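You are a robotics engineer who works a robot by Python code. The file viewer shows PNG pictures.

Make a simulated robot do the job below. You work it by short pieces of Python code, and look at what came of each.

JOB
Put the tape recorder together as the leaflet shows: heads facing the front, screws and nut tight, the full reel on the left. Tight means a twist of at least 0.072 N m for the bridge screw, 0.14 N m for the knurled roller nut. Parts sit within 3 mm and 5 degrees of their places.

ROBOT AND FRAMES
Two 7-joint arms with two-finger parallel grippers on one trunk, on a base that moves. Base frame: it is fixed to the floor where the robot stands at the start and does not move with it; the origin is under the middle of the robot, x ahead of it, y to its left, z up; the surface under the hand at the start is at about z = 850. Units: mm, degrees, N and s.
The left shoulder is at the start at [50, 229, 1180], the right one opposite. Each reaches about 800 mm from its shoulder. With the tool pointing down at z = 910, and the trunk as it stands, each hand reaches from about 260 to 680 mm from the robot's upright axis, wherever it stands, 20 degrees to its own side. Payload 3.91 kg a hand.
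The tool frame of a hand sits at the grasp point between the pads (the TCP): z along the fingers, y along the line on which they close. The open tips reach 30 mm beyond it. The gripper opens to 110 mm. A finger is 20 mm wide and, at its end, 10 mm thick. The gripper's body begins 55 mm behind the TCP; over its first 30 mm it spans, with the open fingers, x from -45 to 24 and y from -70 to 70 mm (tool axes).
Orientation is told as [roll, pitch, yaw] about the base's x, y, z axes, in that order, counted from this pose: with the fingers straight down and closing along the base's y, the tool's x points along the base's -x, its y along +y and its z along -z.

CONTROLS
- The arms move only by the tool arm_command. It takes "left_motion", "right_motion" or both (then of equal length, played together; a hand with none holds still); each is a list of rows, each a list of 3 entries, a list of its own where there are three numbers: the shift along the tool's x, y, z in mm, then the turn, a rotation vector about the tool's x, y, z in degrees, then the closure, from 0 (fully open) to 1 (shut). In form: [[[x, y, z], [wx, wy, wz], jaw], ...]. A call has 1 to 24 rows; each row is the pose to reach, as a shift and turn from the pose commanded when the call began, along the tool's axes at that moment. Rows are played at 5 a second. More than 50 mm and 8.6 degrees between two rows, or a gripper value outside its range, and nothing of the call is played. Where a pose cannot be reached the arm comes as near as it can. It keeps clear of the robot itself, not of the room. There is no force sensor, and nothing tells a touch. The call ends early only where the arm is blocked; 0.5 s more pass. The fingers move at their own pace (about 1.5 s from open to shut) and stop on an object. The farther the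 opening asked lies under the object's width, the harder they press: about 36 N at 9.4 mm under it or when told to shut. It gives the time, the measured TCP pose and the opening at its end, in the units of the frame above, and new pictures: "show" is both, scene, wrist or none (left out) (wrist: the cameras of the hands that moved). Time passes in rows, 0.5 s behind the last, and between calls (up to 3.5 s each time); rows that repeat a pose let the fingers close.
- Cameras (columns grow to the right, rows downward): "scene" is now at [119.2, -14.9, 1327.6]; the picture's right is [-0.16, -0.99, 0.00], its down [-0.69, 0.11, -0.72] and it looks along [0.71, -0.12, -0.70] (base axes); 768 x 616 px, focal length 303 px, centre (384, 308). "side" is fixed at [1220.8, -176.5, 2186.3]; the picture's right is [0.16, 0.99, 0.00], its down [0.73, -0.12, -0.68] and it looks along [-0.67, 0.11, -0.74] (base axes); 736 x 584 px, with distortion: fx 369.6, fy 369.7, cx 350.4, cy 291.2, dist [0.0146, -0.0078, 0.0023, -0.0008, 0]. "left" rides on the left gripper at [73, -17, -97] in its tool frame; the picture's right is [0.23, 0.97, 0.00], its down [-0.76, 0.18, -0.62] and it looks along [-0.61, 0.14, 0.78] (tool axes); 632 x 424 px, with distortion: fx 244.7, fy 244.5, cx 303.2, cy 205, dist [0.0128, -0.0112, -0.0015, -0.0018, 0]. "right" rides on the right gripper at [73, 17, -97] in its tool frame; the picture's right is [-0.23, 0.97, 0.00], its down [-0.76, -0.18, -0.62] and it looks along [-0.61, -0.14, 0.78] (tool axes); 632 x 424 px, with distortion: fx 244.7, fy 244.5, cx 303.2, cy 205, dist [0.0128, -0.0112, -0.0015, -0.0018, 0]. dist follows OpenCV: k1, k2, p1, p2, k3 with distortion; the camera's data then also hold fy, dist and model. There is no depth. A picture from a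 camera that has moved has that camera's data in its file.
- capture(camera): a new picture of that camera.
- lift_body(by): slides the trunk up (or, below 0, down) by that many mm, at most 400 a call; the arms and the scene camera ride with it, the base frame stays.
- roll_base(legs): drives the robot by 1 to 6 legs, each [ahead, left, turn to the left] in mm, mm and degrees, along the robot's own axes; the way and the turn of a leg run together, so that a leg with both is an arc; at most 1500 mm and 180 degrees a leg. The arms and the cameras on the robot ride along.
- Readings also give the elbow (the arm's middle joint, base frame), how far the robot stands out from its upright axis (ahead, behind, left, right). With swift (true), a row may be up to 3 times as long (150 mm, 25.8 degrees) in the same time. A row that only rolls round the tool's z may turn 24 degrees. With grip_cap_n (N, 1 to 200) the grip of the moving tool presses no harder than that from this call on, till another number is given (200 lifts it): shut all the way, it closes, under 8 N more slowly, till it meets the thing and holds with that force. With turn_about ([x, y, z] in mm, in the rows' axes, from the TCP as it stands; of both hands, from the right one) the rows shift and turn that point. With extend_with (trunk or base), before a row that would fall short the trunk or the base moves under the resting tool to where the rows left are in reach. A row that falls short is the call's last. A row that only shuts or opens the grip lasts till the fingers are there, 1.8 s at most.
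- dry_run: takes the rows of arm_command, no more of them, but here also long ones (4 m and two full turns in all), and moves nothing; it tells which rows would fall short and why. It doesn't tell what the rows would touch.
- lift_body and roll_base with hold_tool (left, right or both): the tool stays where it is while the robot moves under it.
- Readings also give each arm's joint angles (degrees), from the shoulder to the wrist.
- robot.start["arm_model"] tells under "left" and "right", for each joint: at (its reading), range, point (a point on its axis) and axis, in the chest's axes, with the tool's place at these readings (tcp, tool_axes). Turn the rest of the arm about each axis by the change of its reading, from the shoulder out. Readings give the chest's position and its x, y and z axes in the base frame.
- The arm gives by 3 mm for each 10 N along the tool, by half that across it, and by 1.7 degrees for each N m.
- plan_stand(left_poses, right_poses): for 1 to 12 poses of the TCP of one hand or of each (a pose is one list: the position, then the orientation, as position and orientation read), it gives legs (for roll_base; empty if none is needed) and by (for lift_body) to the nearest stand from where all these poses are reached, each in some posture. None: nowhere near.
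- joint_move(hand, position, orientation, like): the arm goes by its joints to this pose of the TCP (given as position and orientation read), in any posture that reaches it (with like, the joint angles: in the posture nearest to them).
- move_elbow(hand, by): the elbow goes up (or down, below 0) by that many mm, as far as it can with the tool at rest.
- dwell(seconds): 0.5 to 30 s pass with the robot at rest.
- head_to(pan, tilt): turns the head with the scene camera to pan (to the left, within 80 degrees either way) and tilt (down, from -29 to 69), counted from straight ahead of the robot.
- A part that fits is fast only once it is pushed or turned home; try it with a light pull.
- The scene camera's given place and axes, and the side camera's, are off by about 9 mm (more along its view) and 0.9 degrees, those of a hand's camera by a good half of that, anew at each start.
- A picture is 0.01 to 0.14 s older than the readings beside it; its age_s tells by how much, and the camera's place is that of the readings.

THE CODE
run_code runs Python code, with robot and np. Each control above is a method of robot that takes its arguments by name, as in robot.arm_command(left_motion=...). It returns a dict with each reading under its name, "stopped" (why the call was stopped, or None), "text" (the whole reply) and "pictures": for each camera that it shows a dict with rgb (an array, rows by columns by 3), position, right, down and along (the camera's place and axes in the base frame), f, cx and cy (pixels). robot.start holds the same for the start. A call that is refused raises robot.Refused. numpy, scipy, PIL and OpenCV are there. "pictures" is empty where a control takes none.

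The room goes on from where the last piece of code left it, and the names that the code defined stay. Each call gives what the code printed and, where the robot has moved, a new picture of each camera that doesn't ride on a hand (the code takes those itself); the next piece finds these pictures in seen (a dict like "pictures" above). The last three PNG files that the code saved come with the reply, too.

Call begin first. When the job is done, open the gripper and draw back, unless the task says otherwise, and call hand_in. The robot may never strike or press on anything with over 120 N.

Request:
begin()

```text
The code runs in /workdir/runs/start0.
clock: 0.0
left_position: [522.9, 140.1, 1133.7]
left_orientation: [0.0, 0.0, 0.0]
left_opening: 110.0
left_joint angles: [98.5, 26.9, -76.2, 77.4, -86.2, 108.8, -128.0]
left_elbow: [333.1, 348.5, 1226.7]
right_position: [375.0, -285.3, 1234.3]
right_orientation: [0.0, 0.0, -0.1]
right_opening: 110.2
right_joint angles: [-14.9, 133.7, 37.0, 103.1, -45.5, 93.4, -145.2]
right_elbow: [123.3, -445.3, 1392.6]
trunk travel left (down, up): [-400.0, 103.0]
robot x, y, heading: [-1.1, 0.7, 0.1]
stands out: [570.0, 295.0, 422.0, 520.0]
chest position: [0.7, -0.5, 1179.9]
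chest axes: [[1.0, 0.0, 0.0], [0.0, 1.0, 0.0], [0.0, 0.0, 1.0]]
head pan, tilt: [-9.4, 44.2]
at 0 s; pictures: scene, side
```

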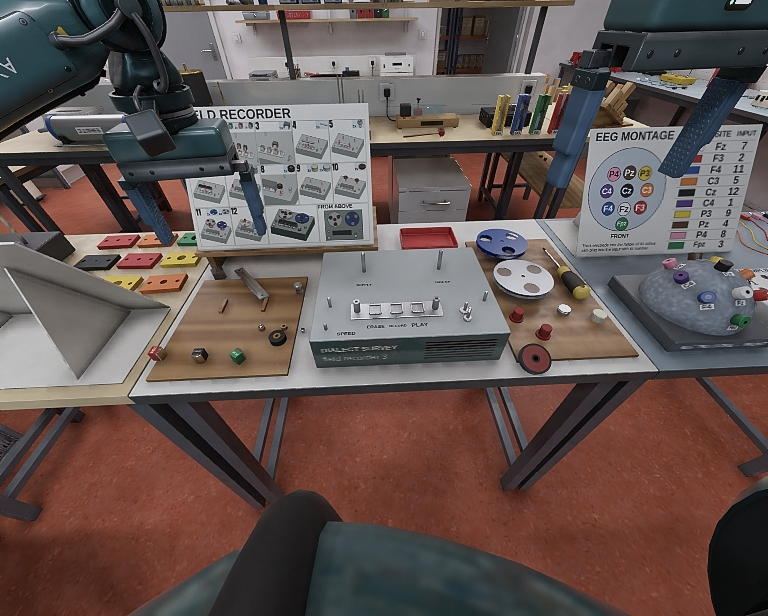

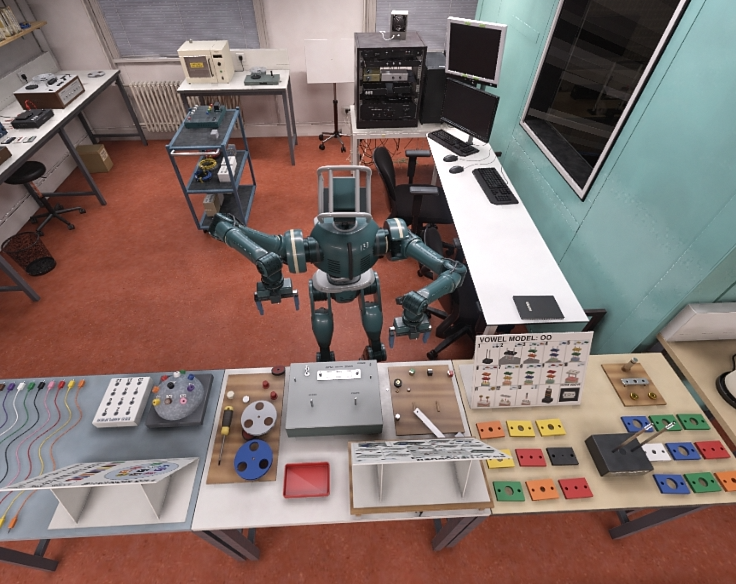

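```python
import json, os
from PIL import Image
print({k:(v if k not in('pictures','text') else None) for k,v in robot.start.items()})
print(os.getcwd())
for c in ['left','right']:
    r=robot.capture(camera=c)
    p=r['pictures'][c]
    print({k:v for k,v in p.items() if k!='rgb'})
    Image.fromarray(p['rgb']).save(c+'.png')
p=robot.start['pictures']['scene']
print({k:v for k,v in p.items() if k!='rgb'})
Image.fromarray(p['rgb']).crop((120,90,660,400)).resize((1620,930),Image.LANCZOS).save('scene_big.png')
```

```text
{'stopped': None, 'text': None, 'clock': 0.0, 'left_position': [522.9, 140.1, 1133.7], 'left_orientation': [0.0, 0.0, 0.0], 'left_opening': 110.0, 'left_joint angles': [98.5, 26.9, -76.2, 77.4, -86.2, 108.8, -128.0], 'left_elbow': [333.1, 348.5, 1226.7], 'right_position': [375.0, -285.3, 1234.3], 'right_orientation': [0.0, 0.0, -0.1], 'right_opening': 110.2, 'right_joint angles': [-14.9, 133.7, 37.0, 103.1, -45.5, 93.4, -145.2], 'right_elbow': [123.3, -445.3, 1392.6], 'trunk travel left (down, up)': [-400.0, 103.0], 'robot x, y, heading': [-1.1, 0.7, 0.1], 'stands out': [570.0, 295.0, 422.0, 520.0], 'chest position': [0.7, -0.5, 1179.9], 'chest axes': [[1.0, 0.0, 0.0], [0.0, 1.0, 0.0], [0.0, 0.0, 1.0]], 'head pan, tilt': [-9.4, 44.2], 'pictures': None, 'arm_model': {'left': {'at': [98.5, 26.94, -76.25, 77.36, -86.19, 108.77, -128.03], 'range': [[-66.0, 170.0], [-23.0, 147.0], [-147.0, 147.0], [2.0, 144.0], [-164.0, 164.0], [-115.0, 115.0], [-172.0, 172.0]], 'point': [[50.0, 164.6, 0.0], [50.0, 229.0, 0.0], [132.0, 271.1, 12.3], [331.3, 352.1, 46.8], [402.8, 293.2, 79.0], [521.8, 141.0, 144.6], [521.8, 141.0, 89.6]], 'axis': [[0.0, -1.0, 0.0], [-0.1478, 0.0, 0.989], [-0.8817, -0.4531, -0.1317], [0.2501, -0.2119, -0.9447], [-0.5833, 0.7458, -0.3217], [0.7877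, 0.6161, -0.0001], [0.0001, 0.0, 1.0]], 'slides': [False, False, False, False, False, False, False], 'tcp': [521.8, 141.0, -45.4], 'tool_axes': [[-1.0, 0.0, 0.0001], [0.0, 1.0, 0.0], [-0.0001, 0.0, -1.0]]}, 'right': {'at': [-14.85, 133.72, 37.01, 103.09, -45.51, 93.37, -145.25], 'range': [[-66.0, 170.0], [-23.0, 147.0], [-147.0, 147.0], [2.0, 144.0], [-164.0, 164.0], [-115.0, 115.0], [-172.0, 172.0]], 'point': [[50.0, -164.6, 0.0], [50.0, -229.0, 0.0], [66.5, -296.2, 62.1], [122.6, -444.7, 211.4], [208.8, -402.3, 231.1], [376.1, -286.3, 243.1], [376.1, -286.2, 188.1]], 'axis': [[0.0, -1.0, 0.0], [-0.9666, 0.0, 0.2563], [0.1771, -0.7227, 0.668], [-0.4339, 0.5519, 0.7121], [0.8203, 0.5689, 0.0589], [-0.5699, 0.8217, 0.0], [0.0001, 0.0001, -1.0]], 'slides': [False, False, False, False, False, False, False], 'tcp': [376.1, -286.2, 53.1], 'tool_axes': [[-1.0, 0.0002, -0.0001], [0.0002, 1.0, 0.0001], [0.0001, 0.0001, -1.0]]}}}
/workdir/runs/start0
{'position': array([ 448.6,  123.4, 1232.8]), 'right': array([-0.2289,  0.9735, -0.0011]), 'down': array([0.7611, 0.1797, 0.6233]), 'along': array([ 0.6069,  0.1418, -0.782 ]), 'f': 244.7, 'cx': 303.2, 'cy': 205.0, 'fy': 244.5, 'dist': array([ 0.0128, -0.0112, -0.0015, -0.0018,  0.    ]), 'model': 'radial', 'age_s': 0.018}
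{'position': array([ 302.4, -268.5, 1330. ]), 'right': array([2.281e-01, 9.736e-01, 1.000e-04]), 'down': array([ 0.7617, -0.1785,  0.6228]), 'along': array([ 0.6064, -0.142 , -0.7824]), 'f': 244.7, 'cx': 303.2, 'cy': 205.0, 'fy': 244.5, 'dist': array([ 0.0128, -0.0112, -0.0015, -0.0018,  0.    ]), 'model': 'radial', 'age_s': 0.023}
{'position': array([ 119.2,  -14.9, 1327.6]), 'right': array([-0.1635, -0.9866,  0.    ]), 'down': array([-0.6876,  0.1139, -0.7171]), 'along': array([ 0.7074, -0.1172, -0.697 ]), 'f': 303.3, 'cx': 384.0, 'cy': 308.0, 'age_s': 0.048}
at 0 s; pictures: left.png, right.png, scene_big.png
```

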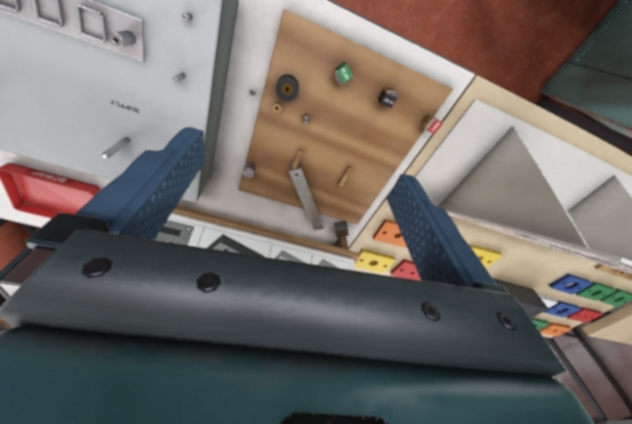

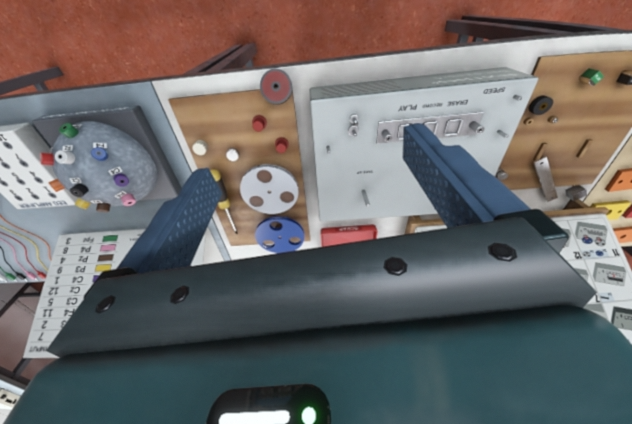

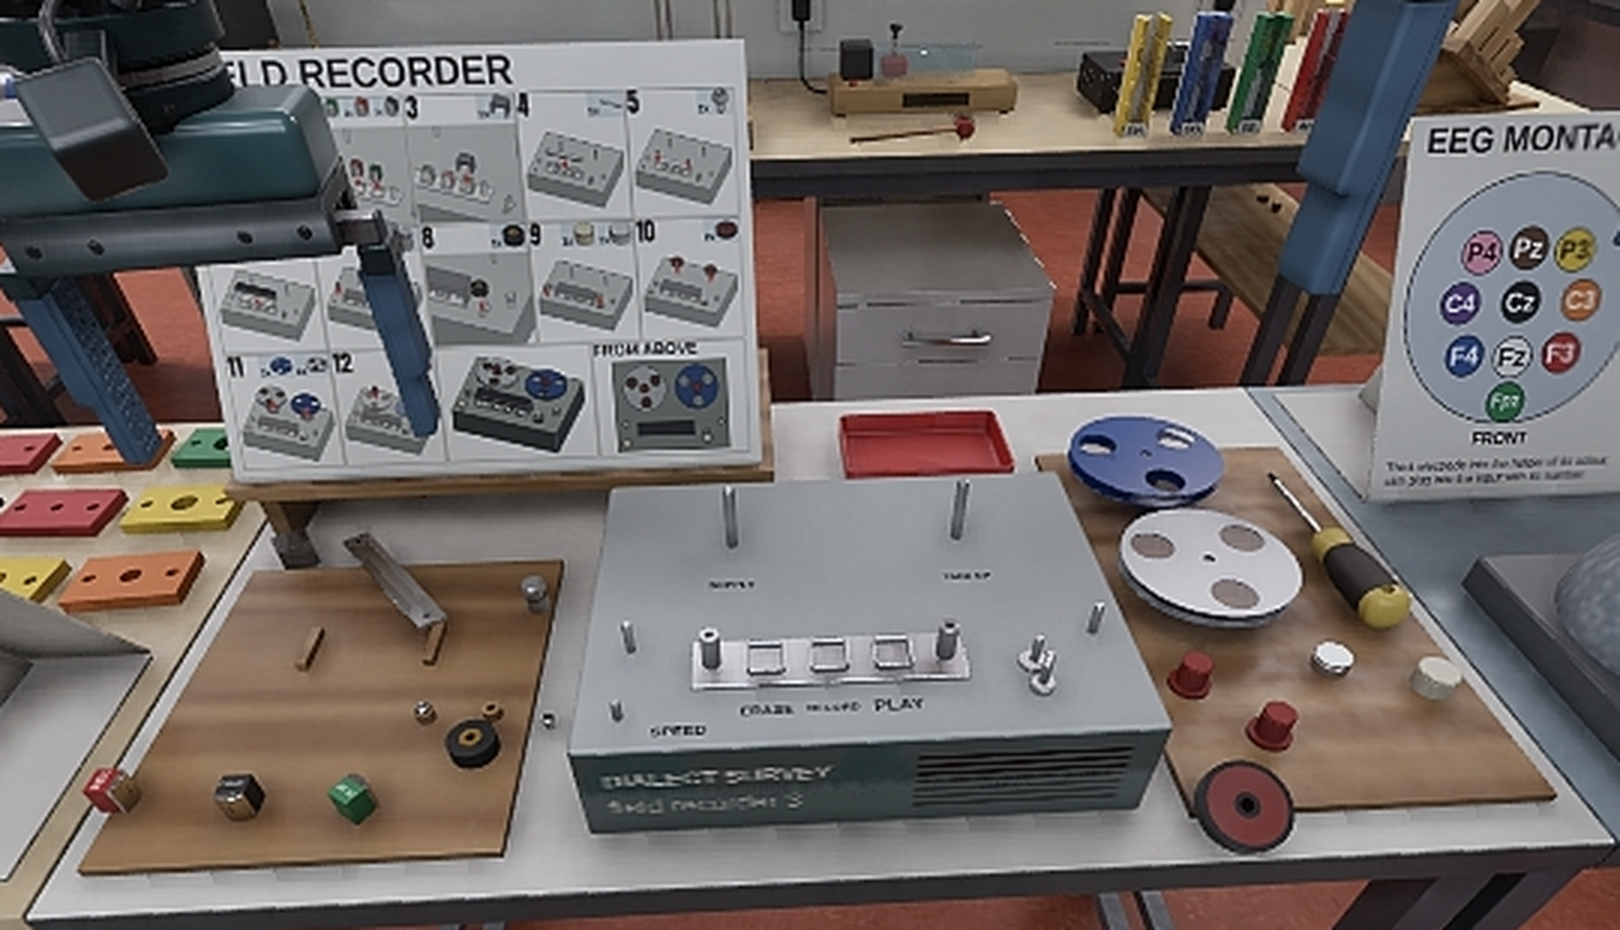

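```python
lib = r'''
import numpy as np, cv2, pickle, os
from PIL import Image, ImageDraw
from scipy.spatial.transform import Rotation as Rot
np.set_printoptions(precision=2, suppress=True, linewidth=160)
R0=np.diag([-1.,1,-1])
def ori2R(o): return Rot.from_euler('xyz',o,degrees=True).as_matrix()@R0
def R2ori(R): return Rot.from_matrix(R@R0.T).as_euler('xyz',degrees=True)
def rv(v): return Rot.from_rotvec(np.array(v,float),degrees=True).as_matrix()
def Rz(a): return rv([0,0,a])
def Ry(a): return rv([0,a,0])
def Rx(a): return rv([a,0,0])
def A(*a): return np.array(a,float)
class S: pass
def upd(r):
    S.last=r
    for h in('left','right'):
        if h+'_position' in r:
            S.p[h]=np.array(r[h+'_position'],float); S.R[h]=ori2R(r[h+'_orientation']); S.op[h]=r[h+'_opening']; S.q[h]=r[h+'_joint angles']
    return r
def sync(h):
    S.cp[h]=S.p[h].copy(); S.cR[h]=S.R[h].copy()
def st(h=None):
    for k in ([h] if h else ['left','right']):
        print(k,'p',S.p[k],'o',R2ori(S.R[k]),'op',S.op[k],'q',np.round(S.q[k]).astype(int),'cmd-p',S.cp[k]-S.p[k])
def mkrows(h,wps,step=40,astep=8.0):
    # wps: list of (p,R,jaw); returns absolute list
    out=[];p0=S.cp[h];Ra=S.cR[h]
    for p,R,j in wps:
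        p=np.array(p,float)
        w=Rot.from_matrix(Ra.T@R).as_rotvec(degrees=True)
        lim=astep
        if np.linalg.norm(w[:2])<1e-6 and np.linalg.norm(p-p0)<1e-6 and astep>=8: lim=22
        n=max(1,int(np.ceil(max(np.linalg.norm(p-p0)/step,np.linalg.norm(w)/lim)-1e-9)))
        for i in range(1,n+1):
            out.append((p0+(p-p0)*i/n,Ra@rv(w*i/n),j))
        p0=p;Ra=R
    return out
def rel(h,ab):
    return [[(S.cR[h].T@(p-S.cp[h])).tolist(),Rot.from_matrix(S.cR[h].T@R).as_rotvec(degrees=True).tolist(),float(j)] for p,R,j in ab]
def play(h,ab,quiet=False,**kw):
    r=None
    while ab:
        n=min(24,len(ab))
        # keep total turn in a call under 170 deg
        for i in range(n):
            if np.linalg.norm(Rot.from_matrix(S.cR[h].T@ab[i][1]).as_rotvec(degrees=True))>170: n=i;break
        ch=ab[:n];ab=ab[n:]
        r=robot.arm_command(**{h+'_motion':rel(h,ch)},**kw); upd(r)
        S.cp[h]=ch[-1][0].copy();S.cR[h]=ch[-1][1].copy();S.jaw[h]=ch[-1][2]
        if r['stopped']:
            print('STOPPED',r['stopped']); print(r['text']); sync(h); return r
    if not quiet: st(h)
    return r
def go(h,p=None,R=None,jaw=None,step=40,astep=8.0,quiet=False,**kw):
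    if p is None:p=S.cp[h]
    if R is None:R=S.cR[h]
    R=np.array(R,float)
    if R.shape==(3,):R=ori2R(R)
    if jaw is None:jaw=S.jaw[h]
    return play(h,mkrows(h,[(p,R,jaw)],step,astep),quiet,**kw)
def mv(h,d,**kw): return go(h,S.cp[h]+np.array(d,float),**kw)
def J(op): return float(np.clip(1-op/110.,0,1))
def grip(h,op,**kw): return go(h,jaw=J(op),**kw)
def dry(h,wps):
    ab=[(np.array(p,float),(ori2R(R) if np.array(R).shape==(3,) else R),S.jaw[h]) for p,R in wps]
    r=robot.dry_run(**{h+'_motion':rel(h,ab)}); print(r['text']); return r
def jm(h,p,R,like=None):
    R=np.array(R,float)
    o=R if R.shape==(3,) else R2ori(R)
    kw={} if like is None else {'like':[float(x) for x in like]}
    r=robot.joint_move(hand=h,position=[float(x) for x in p],orientation=[float(x) for x in o],**kw);upd(r)
    if r['stopped']: print('STOPPED',r['text']); sync(h)
    else: S.cp[h]=np.array(p,float);S.cR[h]=ori2R(o)
    st(h);return r
def cap(c,name=None):
    r=robot.capture(camera=c); upd(r)
    p=dict(r['pictures'][c]); p['cam']=c
    if c in('left','right'): p['tp']=S.p[c].copy();p['tR']=S.R[c].copy();p['op']=S.op[c];p['cp']=S.cp[c].copy();p['cR']=S.cR[c].copy()
    if name: S.pics[name]=p
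    return p
def show(p,fn,box=None,sc=2,flip=False,marks=None,grid=0):
    im=Image.fromarray(p['rgb'])
    if box is None: box=(0,0,im.width,im.height)
    box=[int(round(b)) for b in box]
    im=im.crop(box).resize((int((box[2]-box[0])*sc),int((box[3]-box[1])*sc)),Image.BICUBIC)
    d=ImageDraw.Draw(im)
    if grid:
        for u in range(-(-box[0]//grid)*grid,box[2],grid):
            x=(u+.5-box[0])*sc; d.line([x,0,x,8],fill=(255,255,0)); d.text((x+2,8),str(u),fill=(255,255,0))
        for v in range(-(-box[1]//grid)*grid,box[3],grid):
            y=(v+.5-box[1])*sc; d.line([0,y,8,y],fill=(255,255,0)); d.text((10,y-4),str(v),fill=(255,255,0))
    if marks is not None:
        for u,v in marks:
            x=(u+.5-box[0])*sc;y=(v+.5-box[1])*sc
            d.line([x-4,y,x+4,y],fill=(255,0,255));d.line([x,y-4,x,y+4],fill=(255,0,255))
    if flip: im=im.rotate(180)
    im.save(fn); return im
'''
open('lib1.py','w').write(lib)
exec(lib)
S.p={};S.R={};S.op={};S.q={};S.cp={};S.cR={};S.jaw={'left':0.,'right':0.};S.pics={}
upd(robot.start);sync('left');sync('right')
st()
r=robot.capture(camera='scene'); print(r.keys()); print(r['text'])
```

```text
left p [ 522.9  140.1 1133.7] o [0. 0. 0.] op 110.0 q [  98   27  -76   77  -86  109 -128] cmd-p [0. 0. 0.]
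right p [ 375.  -285.3 1234.3] o [ 0.   0.  -0.1] op 110.2 q [ -15  134   37  103  -46   93 -145] cmd-p [0. 0. 0.]
dict_keys(['stopped', 'text', 'taken', 'pictures'])
taken
at 0 s; pictures: none, as the robot has not moved
```

```python
lib2 = r'''
def Kd(p):
    K=np.array([[p['f'],0,p['cx']],[0,p.get('fy',p['f']),p['cy']],[0,0,1.]])
    return K,np.array(p.get('dist',np.zeros(5)),float)
CAL={}
def campose(p):
    c=p.get('cam')
    if c in CAL and 'tp' in p:
        t,Rc=CAL[c]
        return p['tp']+p['tR']@t, p['tR']@Rc
    Rc=np.array([p['right'],p['down'],p['along']]).T
    u,s,vt=np.linalg.svd(Rc)
    return np.array(p['position'],float),u@vt
def ray(p,uv):
    K,d=Kd(p);o,Rc=campose(p)
    n=cv2.undistortPoints(np.array(uv,float).reshape(1,1,2),K,d).ravel()
    v=Rc@np.array([n[0],n[1],1.]);return o,v/np.linalg.norm(v)
def onz(p,uv,z):
    o,v=ray(p,uv);return o+v*(z-o[2])/v[2]
def proj(p,X):
    K,d=Kd(p);o,Rc=campose(p)
    X=np.array(X,float);Y=(X.reshape(-1,3)-o)@Rc
    uv=cv2.projectPoints(Y,np.zeros(3),np.zeros(3),K,d)[0].reshape(-1,2)
    return uv[0] if X.ndim==1 else uv
def tri(obs):
    M=np.zeros((3,3));b=np.zeros(3);rs=[]
    for p,uv in obs:
        o,v=ray(p,uv);Q=np.eye(3)-np.outer(v,v);M+=Q;b+=Q@o;rs.append((o,Q))
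    X=np.linalg.solve(M,b)
    return X,np.array([np.linalg.norm(Q@(X-o)) for o,Q in rs])
'''
open('lib2.py','w').write(lib2);exec(lib2)
def cap(c,name=None):
    r=robot.capture(camera=c)
    p=dict(r['pictures'][c]); p['cam']=c
    if c in('left','right'): p['tp']=S.p[c].copy();p['tR']=S.R[c].copy();p['op']=S.op[c];p['cp']=S.cp[c].copy();p['cR']=S.cR[c].copy()
    if name: S.pics[name]=p
    return p
sc0=cap('scene','sc0');sd0=cap('side','sd0')
print('leaflet TR',tri([(sc0,(368,103)),(sd0,(351,443))]))
print('rec FL',tri([(sc0,(310,340)),(sd0,(376,361))]))
print('rec FR',tri([(sc0,(510,333)),(sd0,(290,364))]))
print('rec BL',tri([(sc0,(323,253)),(sd0,(382,423))]))
print('rec BR',tri([(sc0,(472,248)),(sd0,(286,427))]))
print(onz(sc0,(198,251),890),onz(sc0,(373,245),890))
show(sd0,'a.png',(190,330,520,540),4,grid=20)
```

```text
leaflet TR (array([ 857.32, -109.39, 1194.67]), array([5.57, 5.57]))
rec FL (array([464.25,  52.08, 932.08]), array([2.35, 2.35]))
rec FR (array([ 423.38, -284.39,  933.1 ]), array([0.56, 0.56]))
rec BL (array([712.81,  22.16, 937.8 ]), array([4.54, 4.54]))
rec BR (array([ 673.76, -310.4 ,  940.84]), array([1.17, 1.17]))
[848.41 348.09 890.  ] [802.85 -98.82 890.  ]
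at 0 s; pictures: a.png
```

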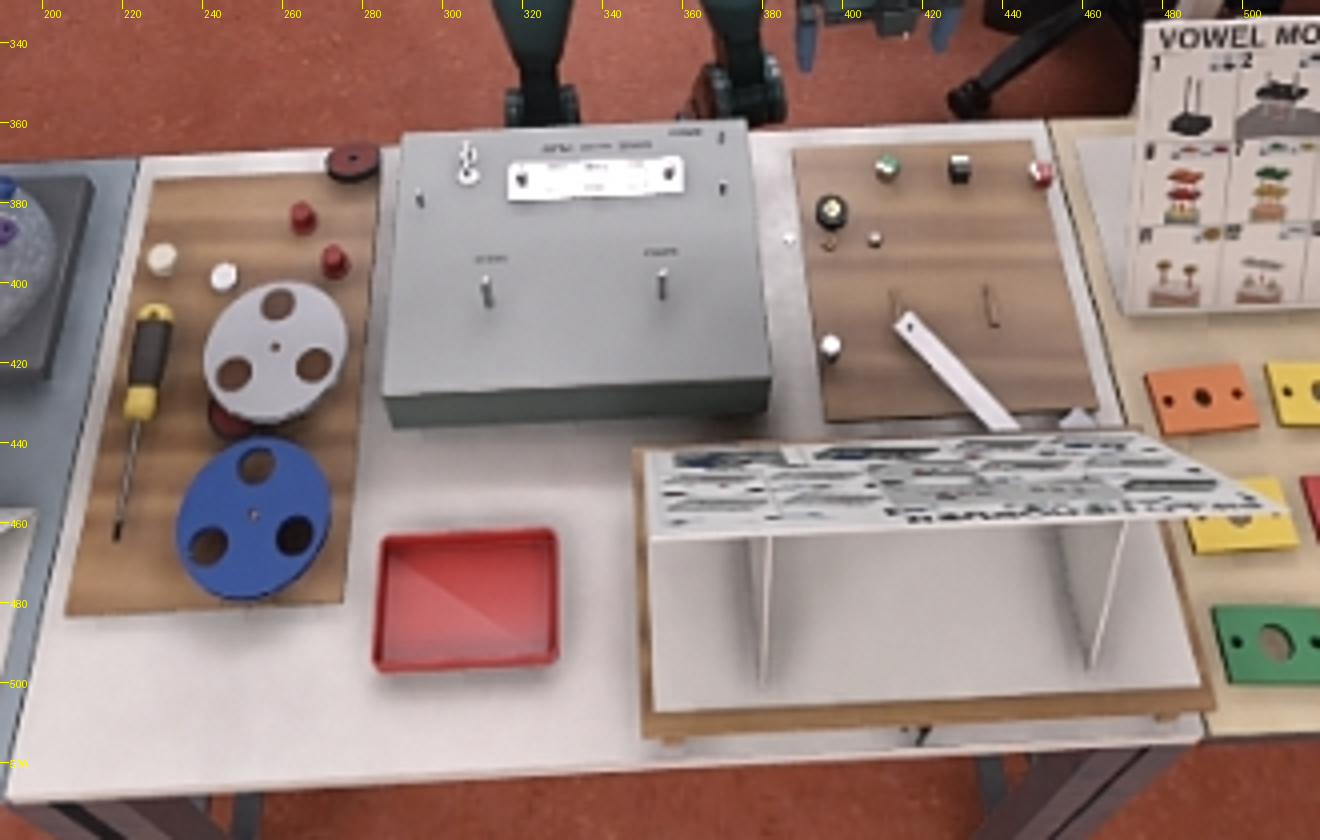

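```python
TR=tri([(sc0,(368,103)),(sd0,(352,464))]);BR=tri([(sc0,(373,245)),(sd0,(350.5,443))]);BL=tri([(sc0,(198,251)),(sd0,(474,437.5))])
print(TR,BR,BL)
TR,BR,BL=TR[0],BR[0],BL[0]
ex=BR-BL;ey=TR-BR;n=np.cross(ex,ey);n/=np.linalg.norm(n);print(np.linalg.norm(ex),np.linalg.norm(ey),n)
```

```text
(array([ 906.53, -115.1 , 1185.82]), array([5.36, 5.36])) (array([755.86, -96.31, 919.77]), array([3.23, 3.23])) (array([802.88, 322.71, 916.51]), array([2.75, 2.75]))
421.6600445563027 306.3336180156839 [-0.86  0.1   0.5 ]
at 0 s; pictures: none, as the robot has not moved
```

```python
LC=(BL+TR)/2; Ln=n.copy(); Lex=ex/np.linalg.norm(ex); Ley=np.cross(Ln,Lex)
TC={'left':A(73,-17,-97),'right':A(73,17,-97)}
def lookR(h,tilt,az):
    return Rz(az)@Ry(-tilt)@Rz(-13.2 if h=='left' else 13.2)@R0
R=lookR('left',38,-6.6)
cam=LC+Ln*290
p=cam-R@TC['left'];print(p,R2ori(R),(p-LC)@Ln)
dry('left',[(p,R)])
go('left',p,R)
def rect(p,O,ex,ey,w,h,res):
    # O top-left, ex right, ey down
    xs=np.arange(0,w,res);ys=np.arange(0,h,res)
    X=O+xs[None,:,None]*ex+ys[:,None,None]*ey
    uv=proj(p,X.reshape(-1,3)).reshape(len(ys),len(xs),2).astype(np.float32)
    return cv2.remap(p['rgb'],uv[...,0],uv[...,1],cv2.INTER_CUBIC)
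pl=cap('left','leaf0')
show(pl,'a.png',sc=2,flip=True)
```

```text
[ 722.52  119.23 1164.62] [ 10.12 -36.83 -23.18] 171.82078915715482
every row is in reach
left p [ 720.   119.8 1164.7] o [ 10.  -36.6 -23. ] op 110.0 q [ 101   12  -82   44 -106   71 -166] cmd-p [ 2.52 -0.57 -0.08]
at 2 s; pictures: scene, side, a.png
```

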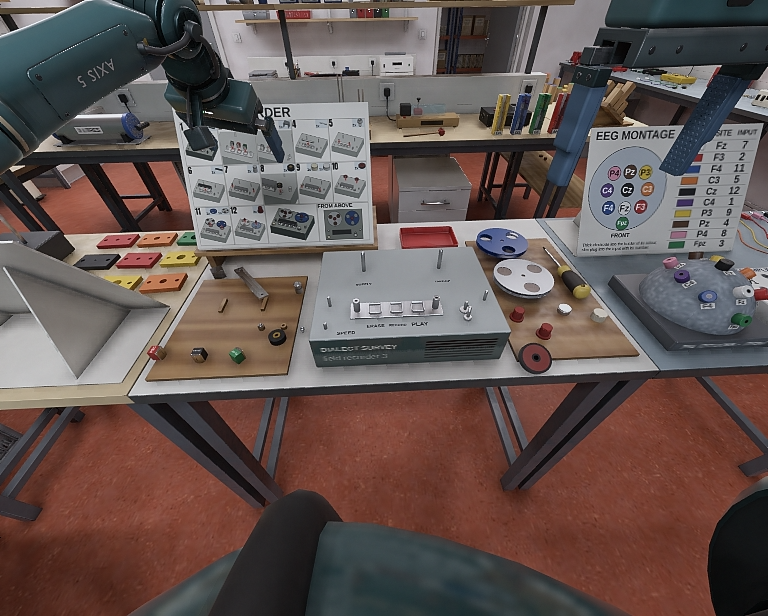

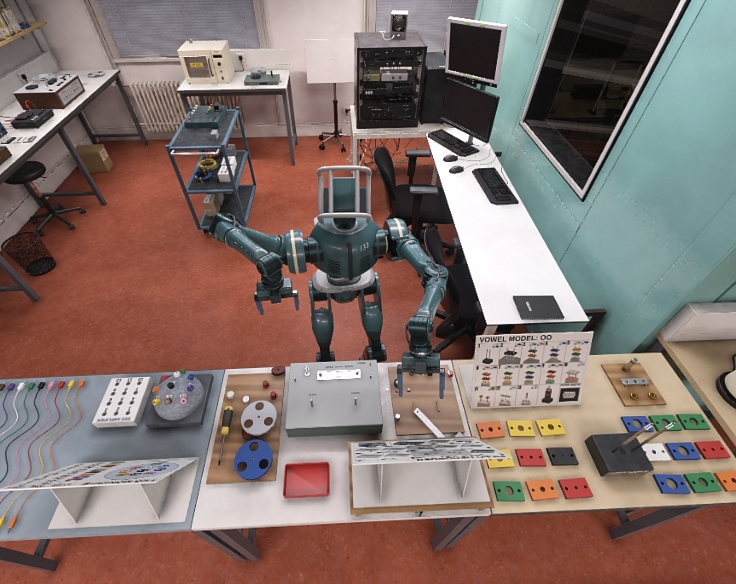

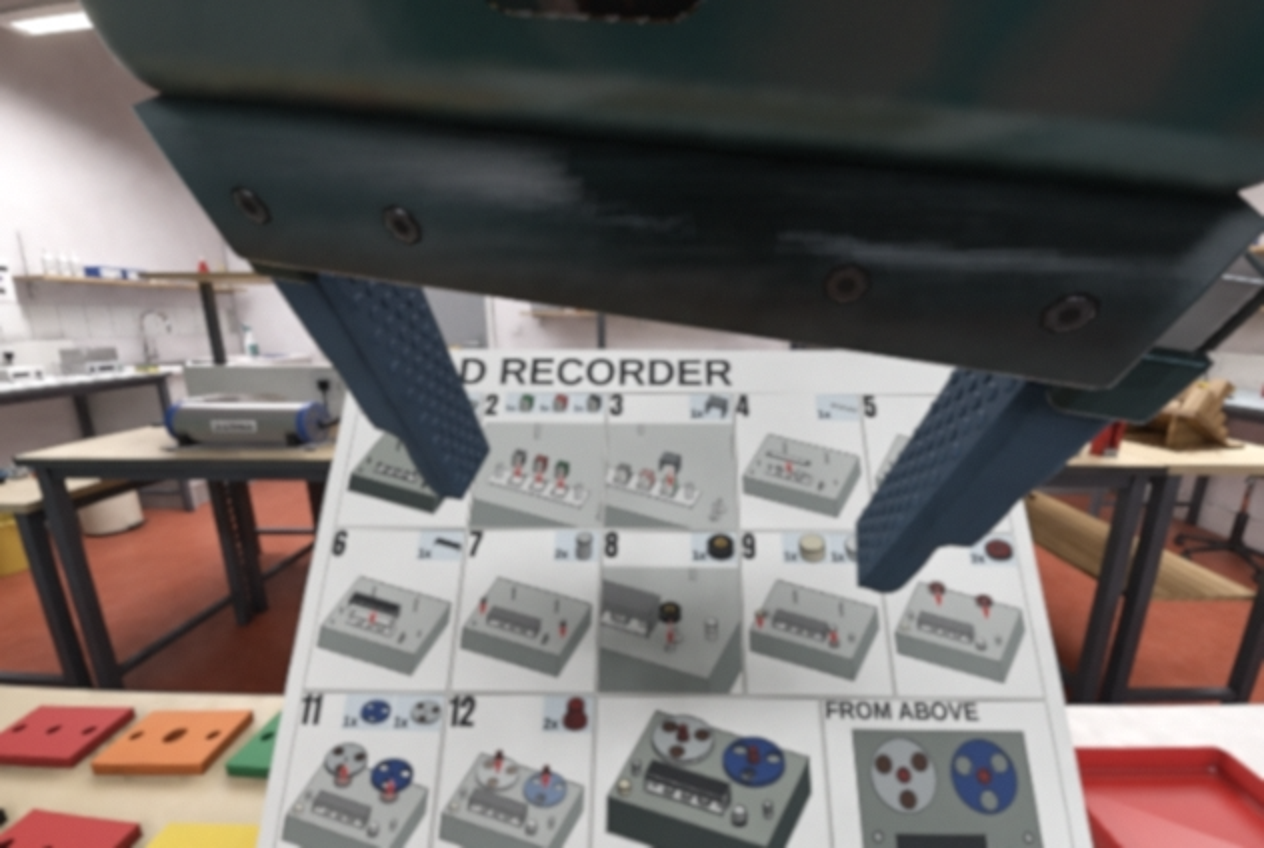

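```python
LO=TR-Lex*421   # top-left
def leafpt(x,y): return LO+Lex*x-Ley*y
Image.fromarray(rect(pl,LO-Lex*20+Ley*20,Lex,-Ley,460,340,0.4)).save('a.png')
R=lookR('left',50,-6.6)
wp=[]
for x in (50,130,210,290,370):
    c=leafpt(x,75)+Ln*175-Ley*15
    p=c-R@TC['left']; wp.append((p,R)); print(p,(p+R[:,2]*30-LC)@Ln)
dry('left',wp)
```

```text
[ 874.2   261.37 1186.6 ] 36.656748421384115
[ 865.28  181.87 1187.22] 36.65674842138405
[ 856.36  102.37 1187.84] 36.65674842138409
[ 847.44   22.88 1188.45] 36.65674842138413
[ 838.51  -56.62 1189.07] 36.656748421384066
left hand would fall short: row 1, 2, 3, 4, 5 (row 1: joint 7 at its end (1 is at the shoulder); short by 176.0 mm and 10.0 degrees; no clear posture reaches the last pose from here; it does with the base 200.0 mm ahead and 0.0 to the left; with extend_with the robot looks for a place from which the rows are in reach)
at 2 s; pictures: scene, side, a.png
```

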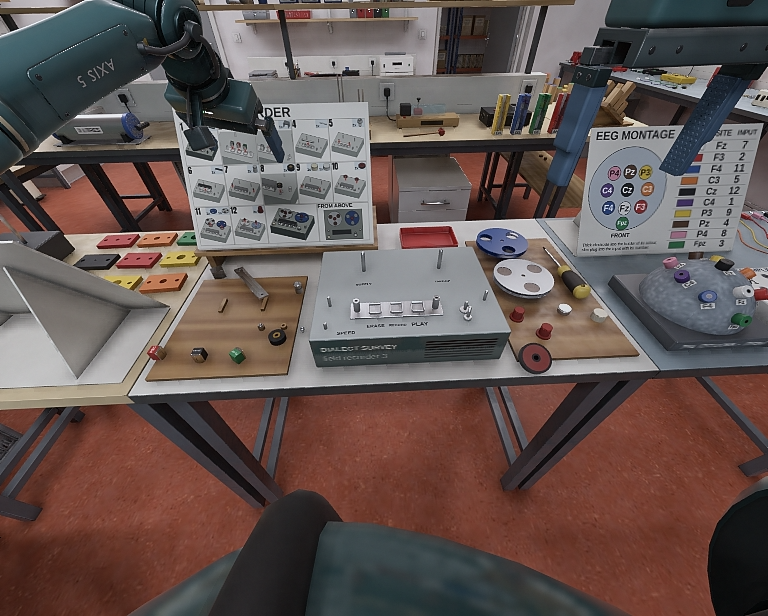

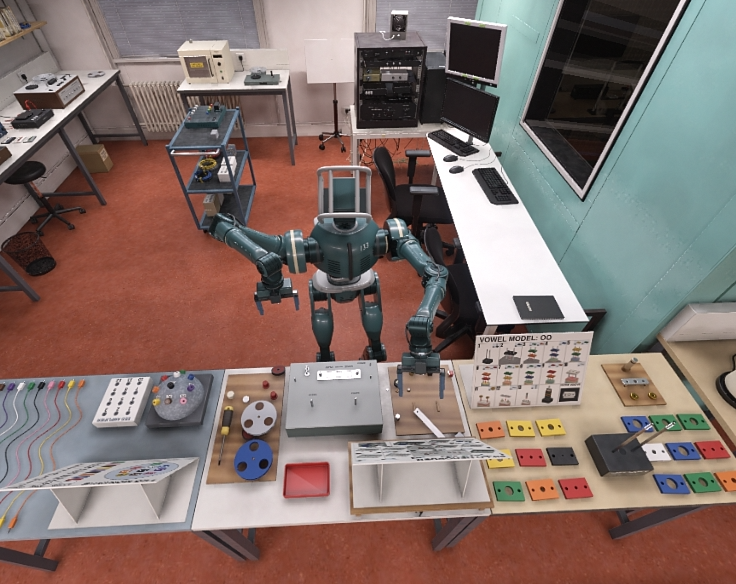

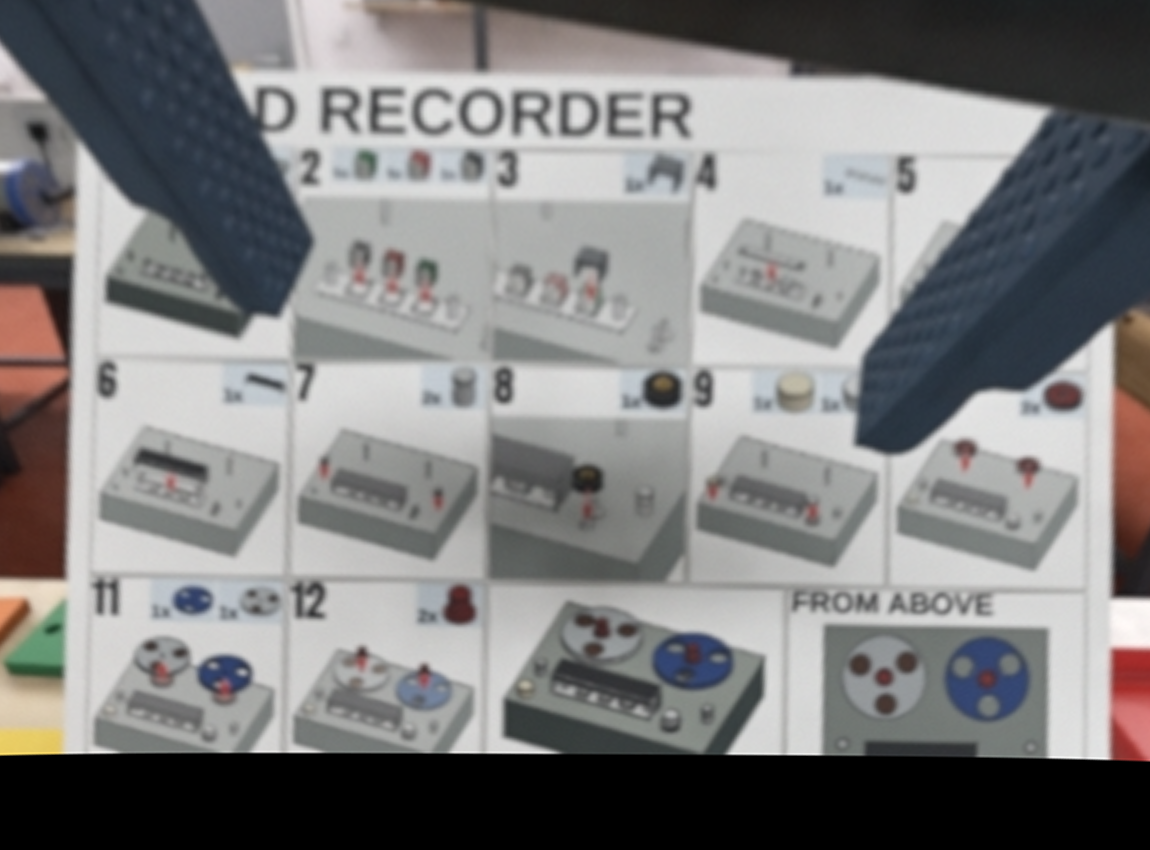

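```python
print(onz(sc0,(130,397),850),onz(sc0,(658,372),850))
go('left',A(450,300,1200),[0,0,0])
r=robot.head_to(pan=0,tilt=69);upd(r);print(r['text'])
show(cap('side'),'a.png',(250,150,450,400),4,grid=20)
```

```text
[457.39 375.85 850.  ] [ 352.66 -569.14  850.  ]
left p [ 449.5  300.2 1200.8] o [-0.2 -0.1  0.1] op 110.0 q [ 121   54  -94   91  -71  110 -140] cmd-p [ 0.5 -0.2 -0.8]
clock: 5.3
left_position: [447.5, 300.5, 1201.1]
left_orientation: [-0.1, 0.0, 0.0]
left_opening: 110.0
left_joint angles: [120.6, 53.5, -93.8, 90.9, -70.8, 110.2, -139.7]
left_elbow: [223.6, 467.5, 1280.2]
right_position: [375.1, -285.3, 1234.2]
right_orientation: [0.0, 0.0, -0.1]
right_opening: 110.2
right_joint angles: [-14.8, 133.8, 37.0, 103.0, -45.5, 93.5, -145.3]
right_elbow: [123.6, -445.3, 1389.8]
trunk travel left (down, up): [-400.0, 103.0]
robot x, y, heading: [-1.1, 0.7, 0.1]
stands out: [497.0, 295.0, 530.0, 519.0]
chest position: [-1.4, 0.4, 1179.0]
chest axes: [[1.0, 0.0, 0.0], [0.0, 1.0, 0.0], [0.0, 0.0, 1.0]]
head pan, tilt: [0.0, 68.7]
at 5 s; pictures: scene, side, a.png
```

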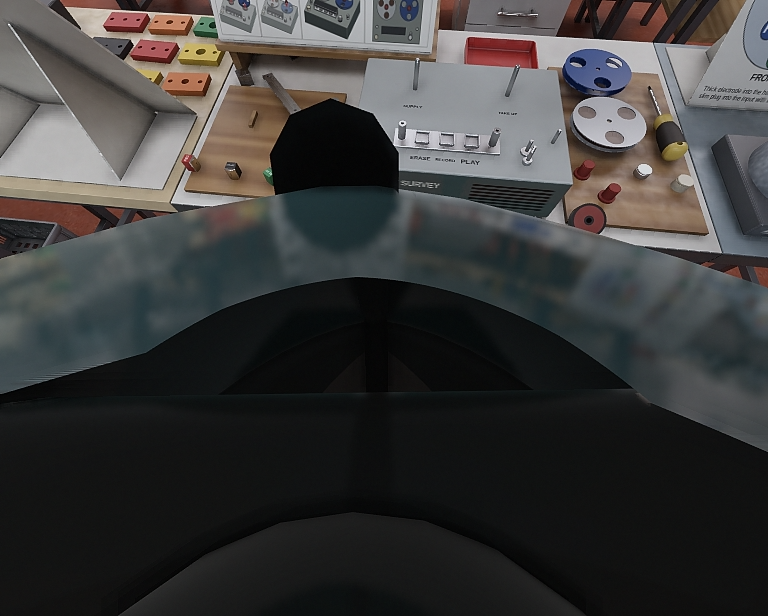

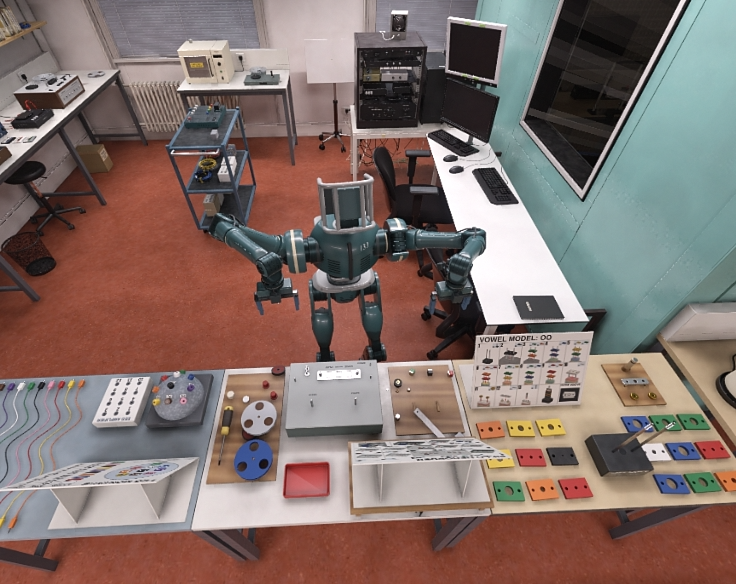

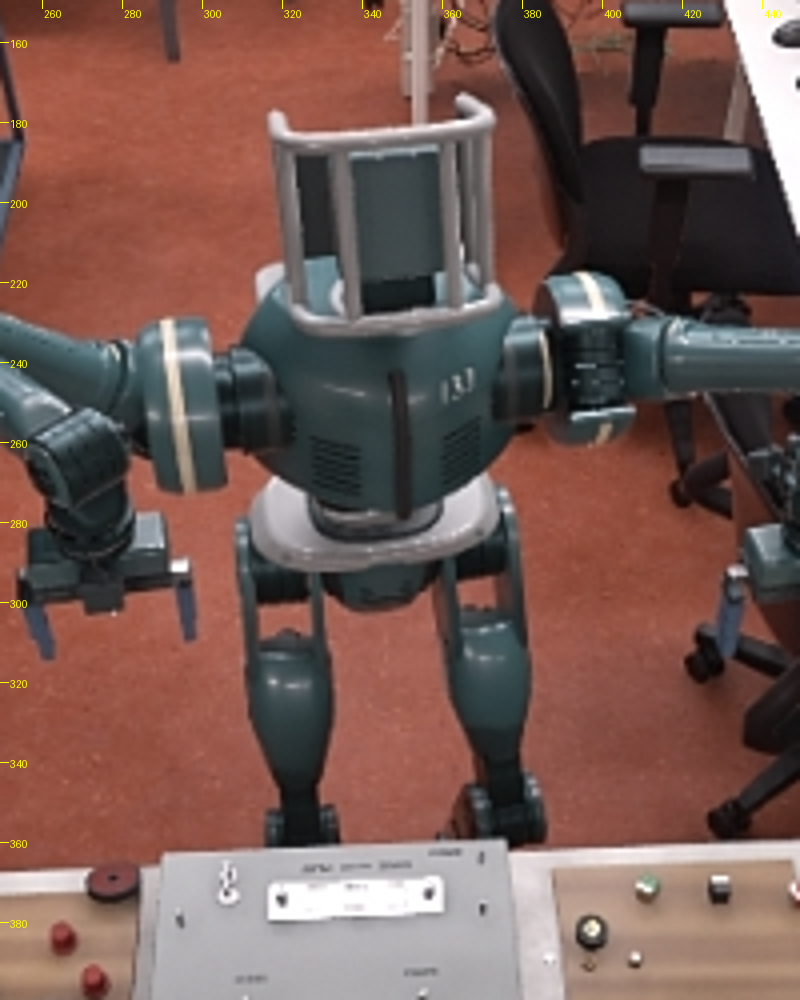

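```python
print('chair',onz(sd0,(425,315),30),onz(sd0,(431,356),30),'knee',onz(sd0,(322,322),480))
r=robot.head_to(pan=0,tilt=45);upd(r)
r=robot.roll_base(legs=[[0,0,-6.5],[140,0,0]]);upd(r);print(r['text']);sync('left');sync('right')
```

```text
chair [-410.01  657.41   30.  ] [-57.68 590.93  30.  ] knee [-116.32 -124.41  480.  ]
clock: 8.8
left_position: [617.9, 233.3, 1200.1]
left_orientation: [-0.1, 0.0, -6.4]
left_opening: 110.0
left_joint angles: [120.6, 53.5, -93.8, 90.9, -70.8, 110.2, -139.7]
left_elbow: [414.3, 423.7, 1281.0]
right_position: [480.1, -342.5, 1232.0]
right_orientation: [0.0, 0.0, -6.5]
right_opening: 110.2
right_joint angles: [-14.8, 133.8, 37.0, 103.0, -45.5, 93.5, -145.3]
right_elbow: [209.8, -468.5, 1390.4]
trunk travel left (down, up): [-399.0, 104.0]
robot x, y, heading: [139.5, -13.1, -6.4]
stands out: [497.0, 295.0, 530.0, 519.0]
chest position: [138.6, -15.4, 1179.2]
chest axes: [[0.9936, -0.113, -0.0005], [0.113, 0.9936, 0.0], [0.0005, -0.0001, 1.0]]
head pan, tilt: [0.0, 45.1]
at 9 s; pictures: scene, side
```

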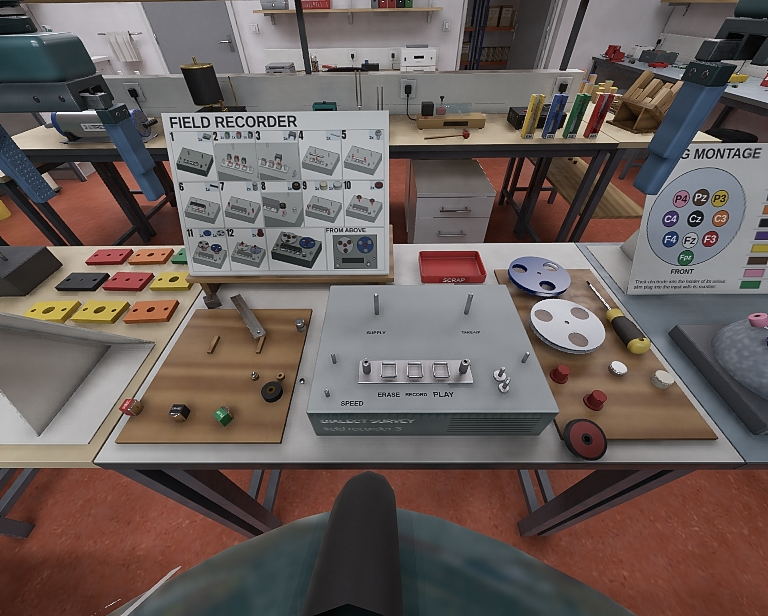

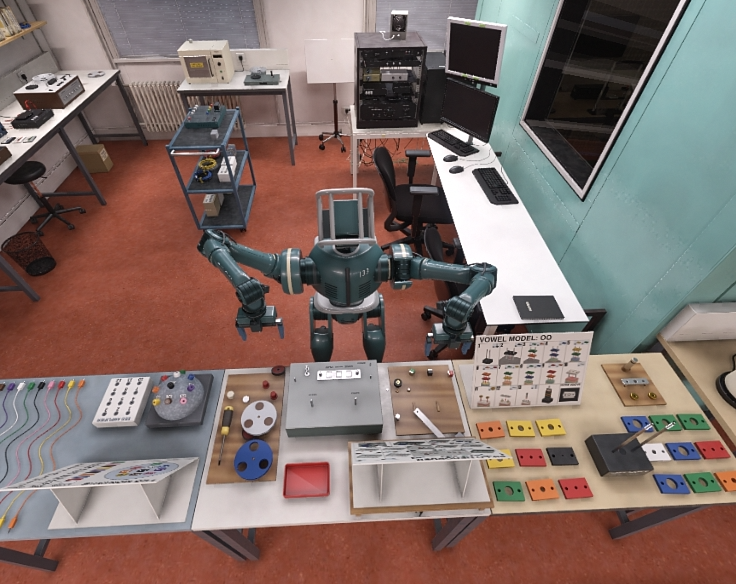

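```python
def readpose(h,x,y,tilt=50,roll=0,d=175):
    R=Rz(-6.6)@Ry(-tilt)@Rz(roll)@R0
    c=leafpt(x,y)+Ln*d
    p=c-R@TC[h]
    return p,R
for roll in (0,15):
  wp=[readpose('left',x,95,roll=roll) for x in (50,130,210,290,370)]
  print([ round((p+R[:,2]*30-LC)@Ln) for p,R in wp])
  dry('left',wp)
```

```text
[37, 37, 37, 37, 37]
every row is in reach
[38, 38, 38, 38, 38]
every row is in reach
at 9 s; pictures: scene, side
```

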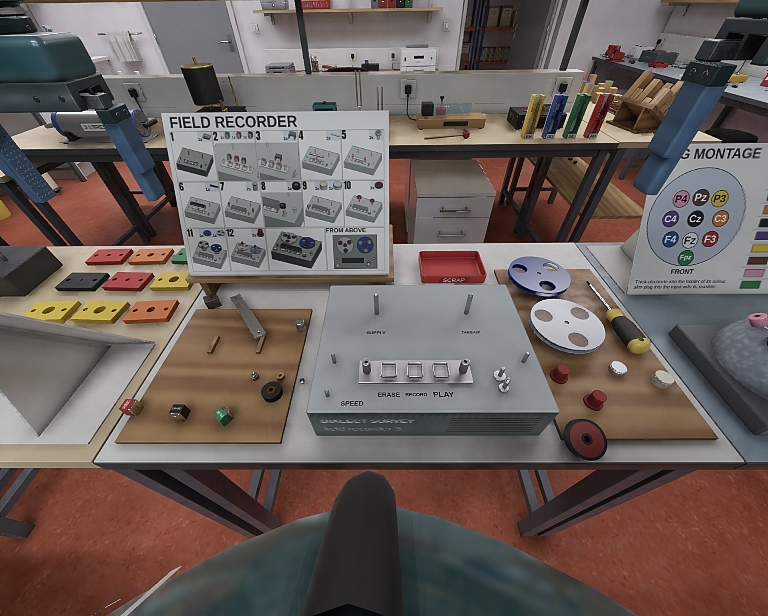

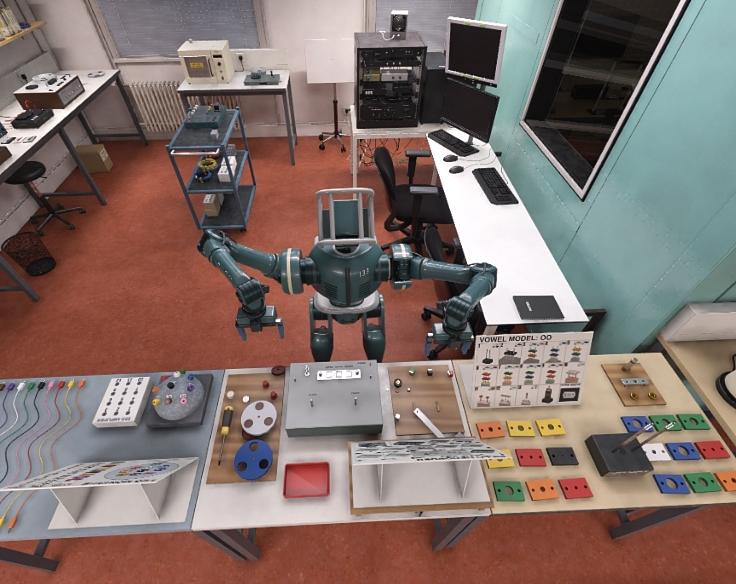

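```python
cols=[58,137,217,297,376];rows=[83,169,255]
def panel(pic,x,y,res=0.16,w=96,hh=100):
    return rect(pic,leafpt(x-w/2,y-hh/2),Lex,-Ley,w,hh,res)
p,R=readpose('left',58,95,d=230);go('left',p,R)
ims=[]
for i,x in enumerate(cols):
    p,R=readpose('left',x,rows[0]+8,d=175);go('left',p,R,quiet=True)
    pic=cap('left',f'L0{i}');ims.append(panel(pic,x,rows[0]))
st('left')
Image.fromarray(np.hstack(ims[:3])).save('a.png');Image.fromarray(np.hstack(ims[3:])).save('b.png')
show(pic,'c.png',flip=True)
```

```text
left p [ 826.   275.5 1207.3] o [  0.1 -49.9  -6.6] op 110.0 q [ 109   55  -92   79 -103   61 -152] cmd-p [-1.88  0.85  0.79]
left p [ 839.3  -47.2 1185.5] o [  0.1 -50.   -6.5] op 110.0 q [ 107   10  -95   59 -114   65 -124] cmd-p [-1.23  1.81  1.25]
at 15 s; pictures: scene, side, a.png, b.png, c.png
```

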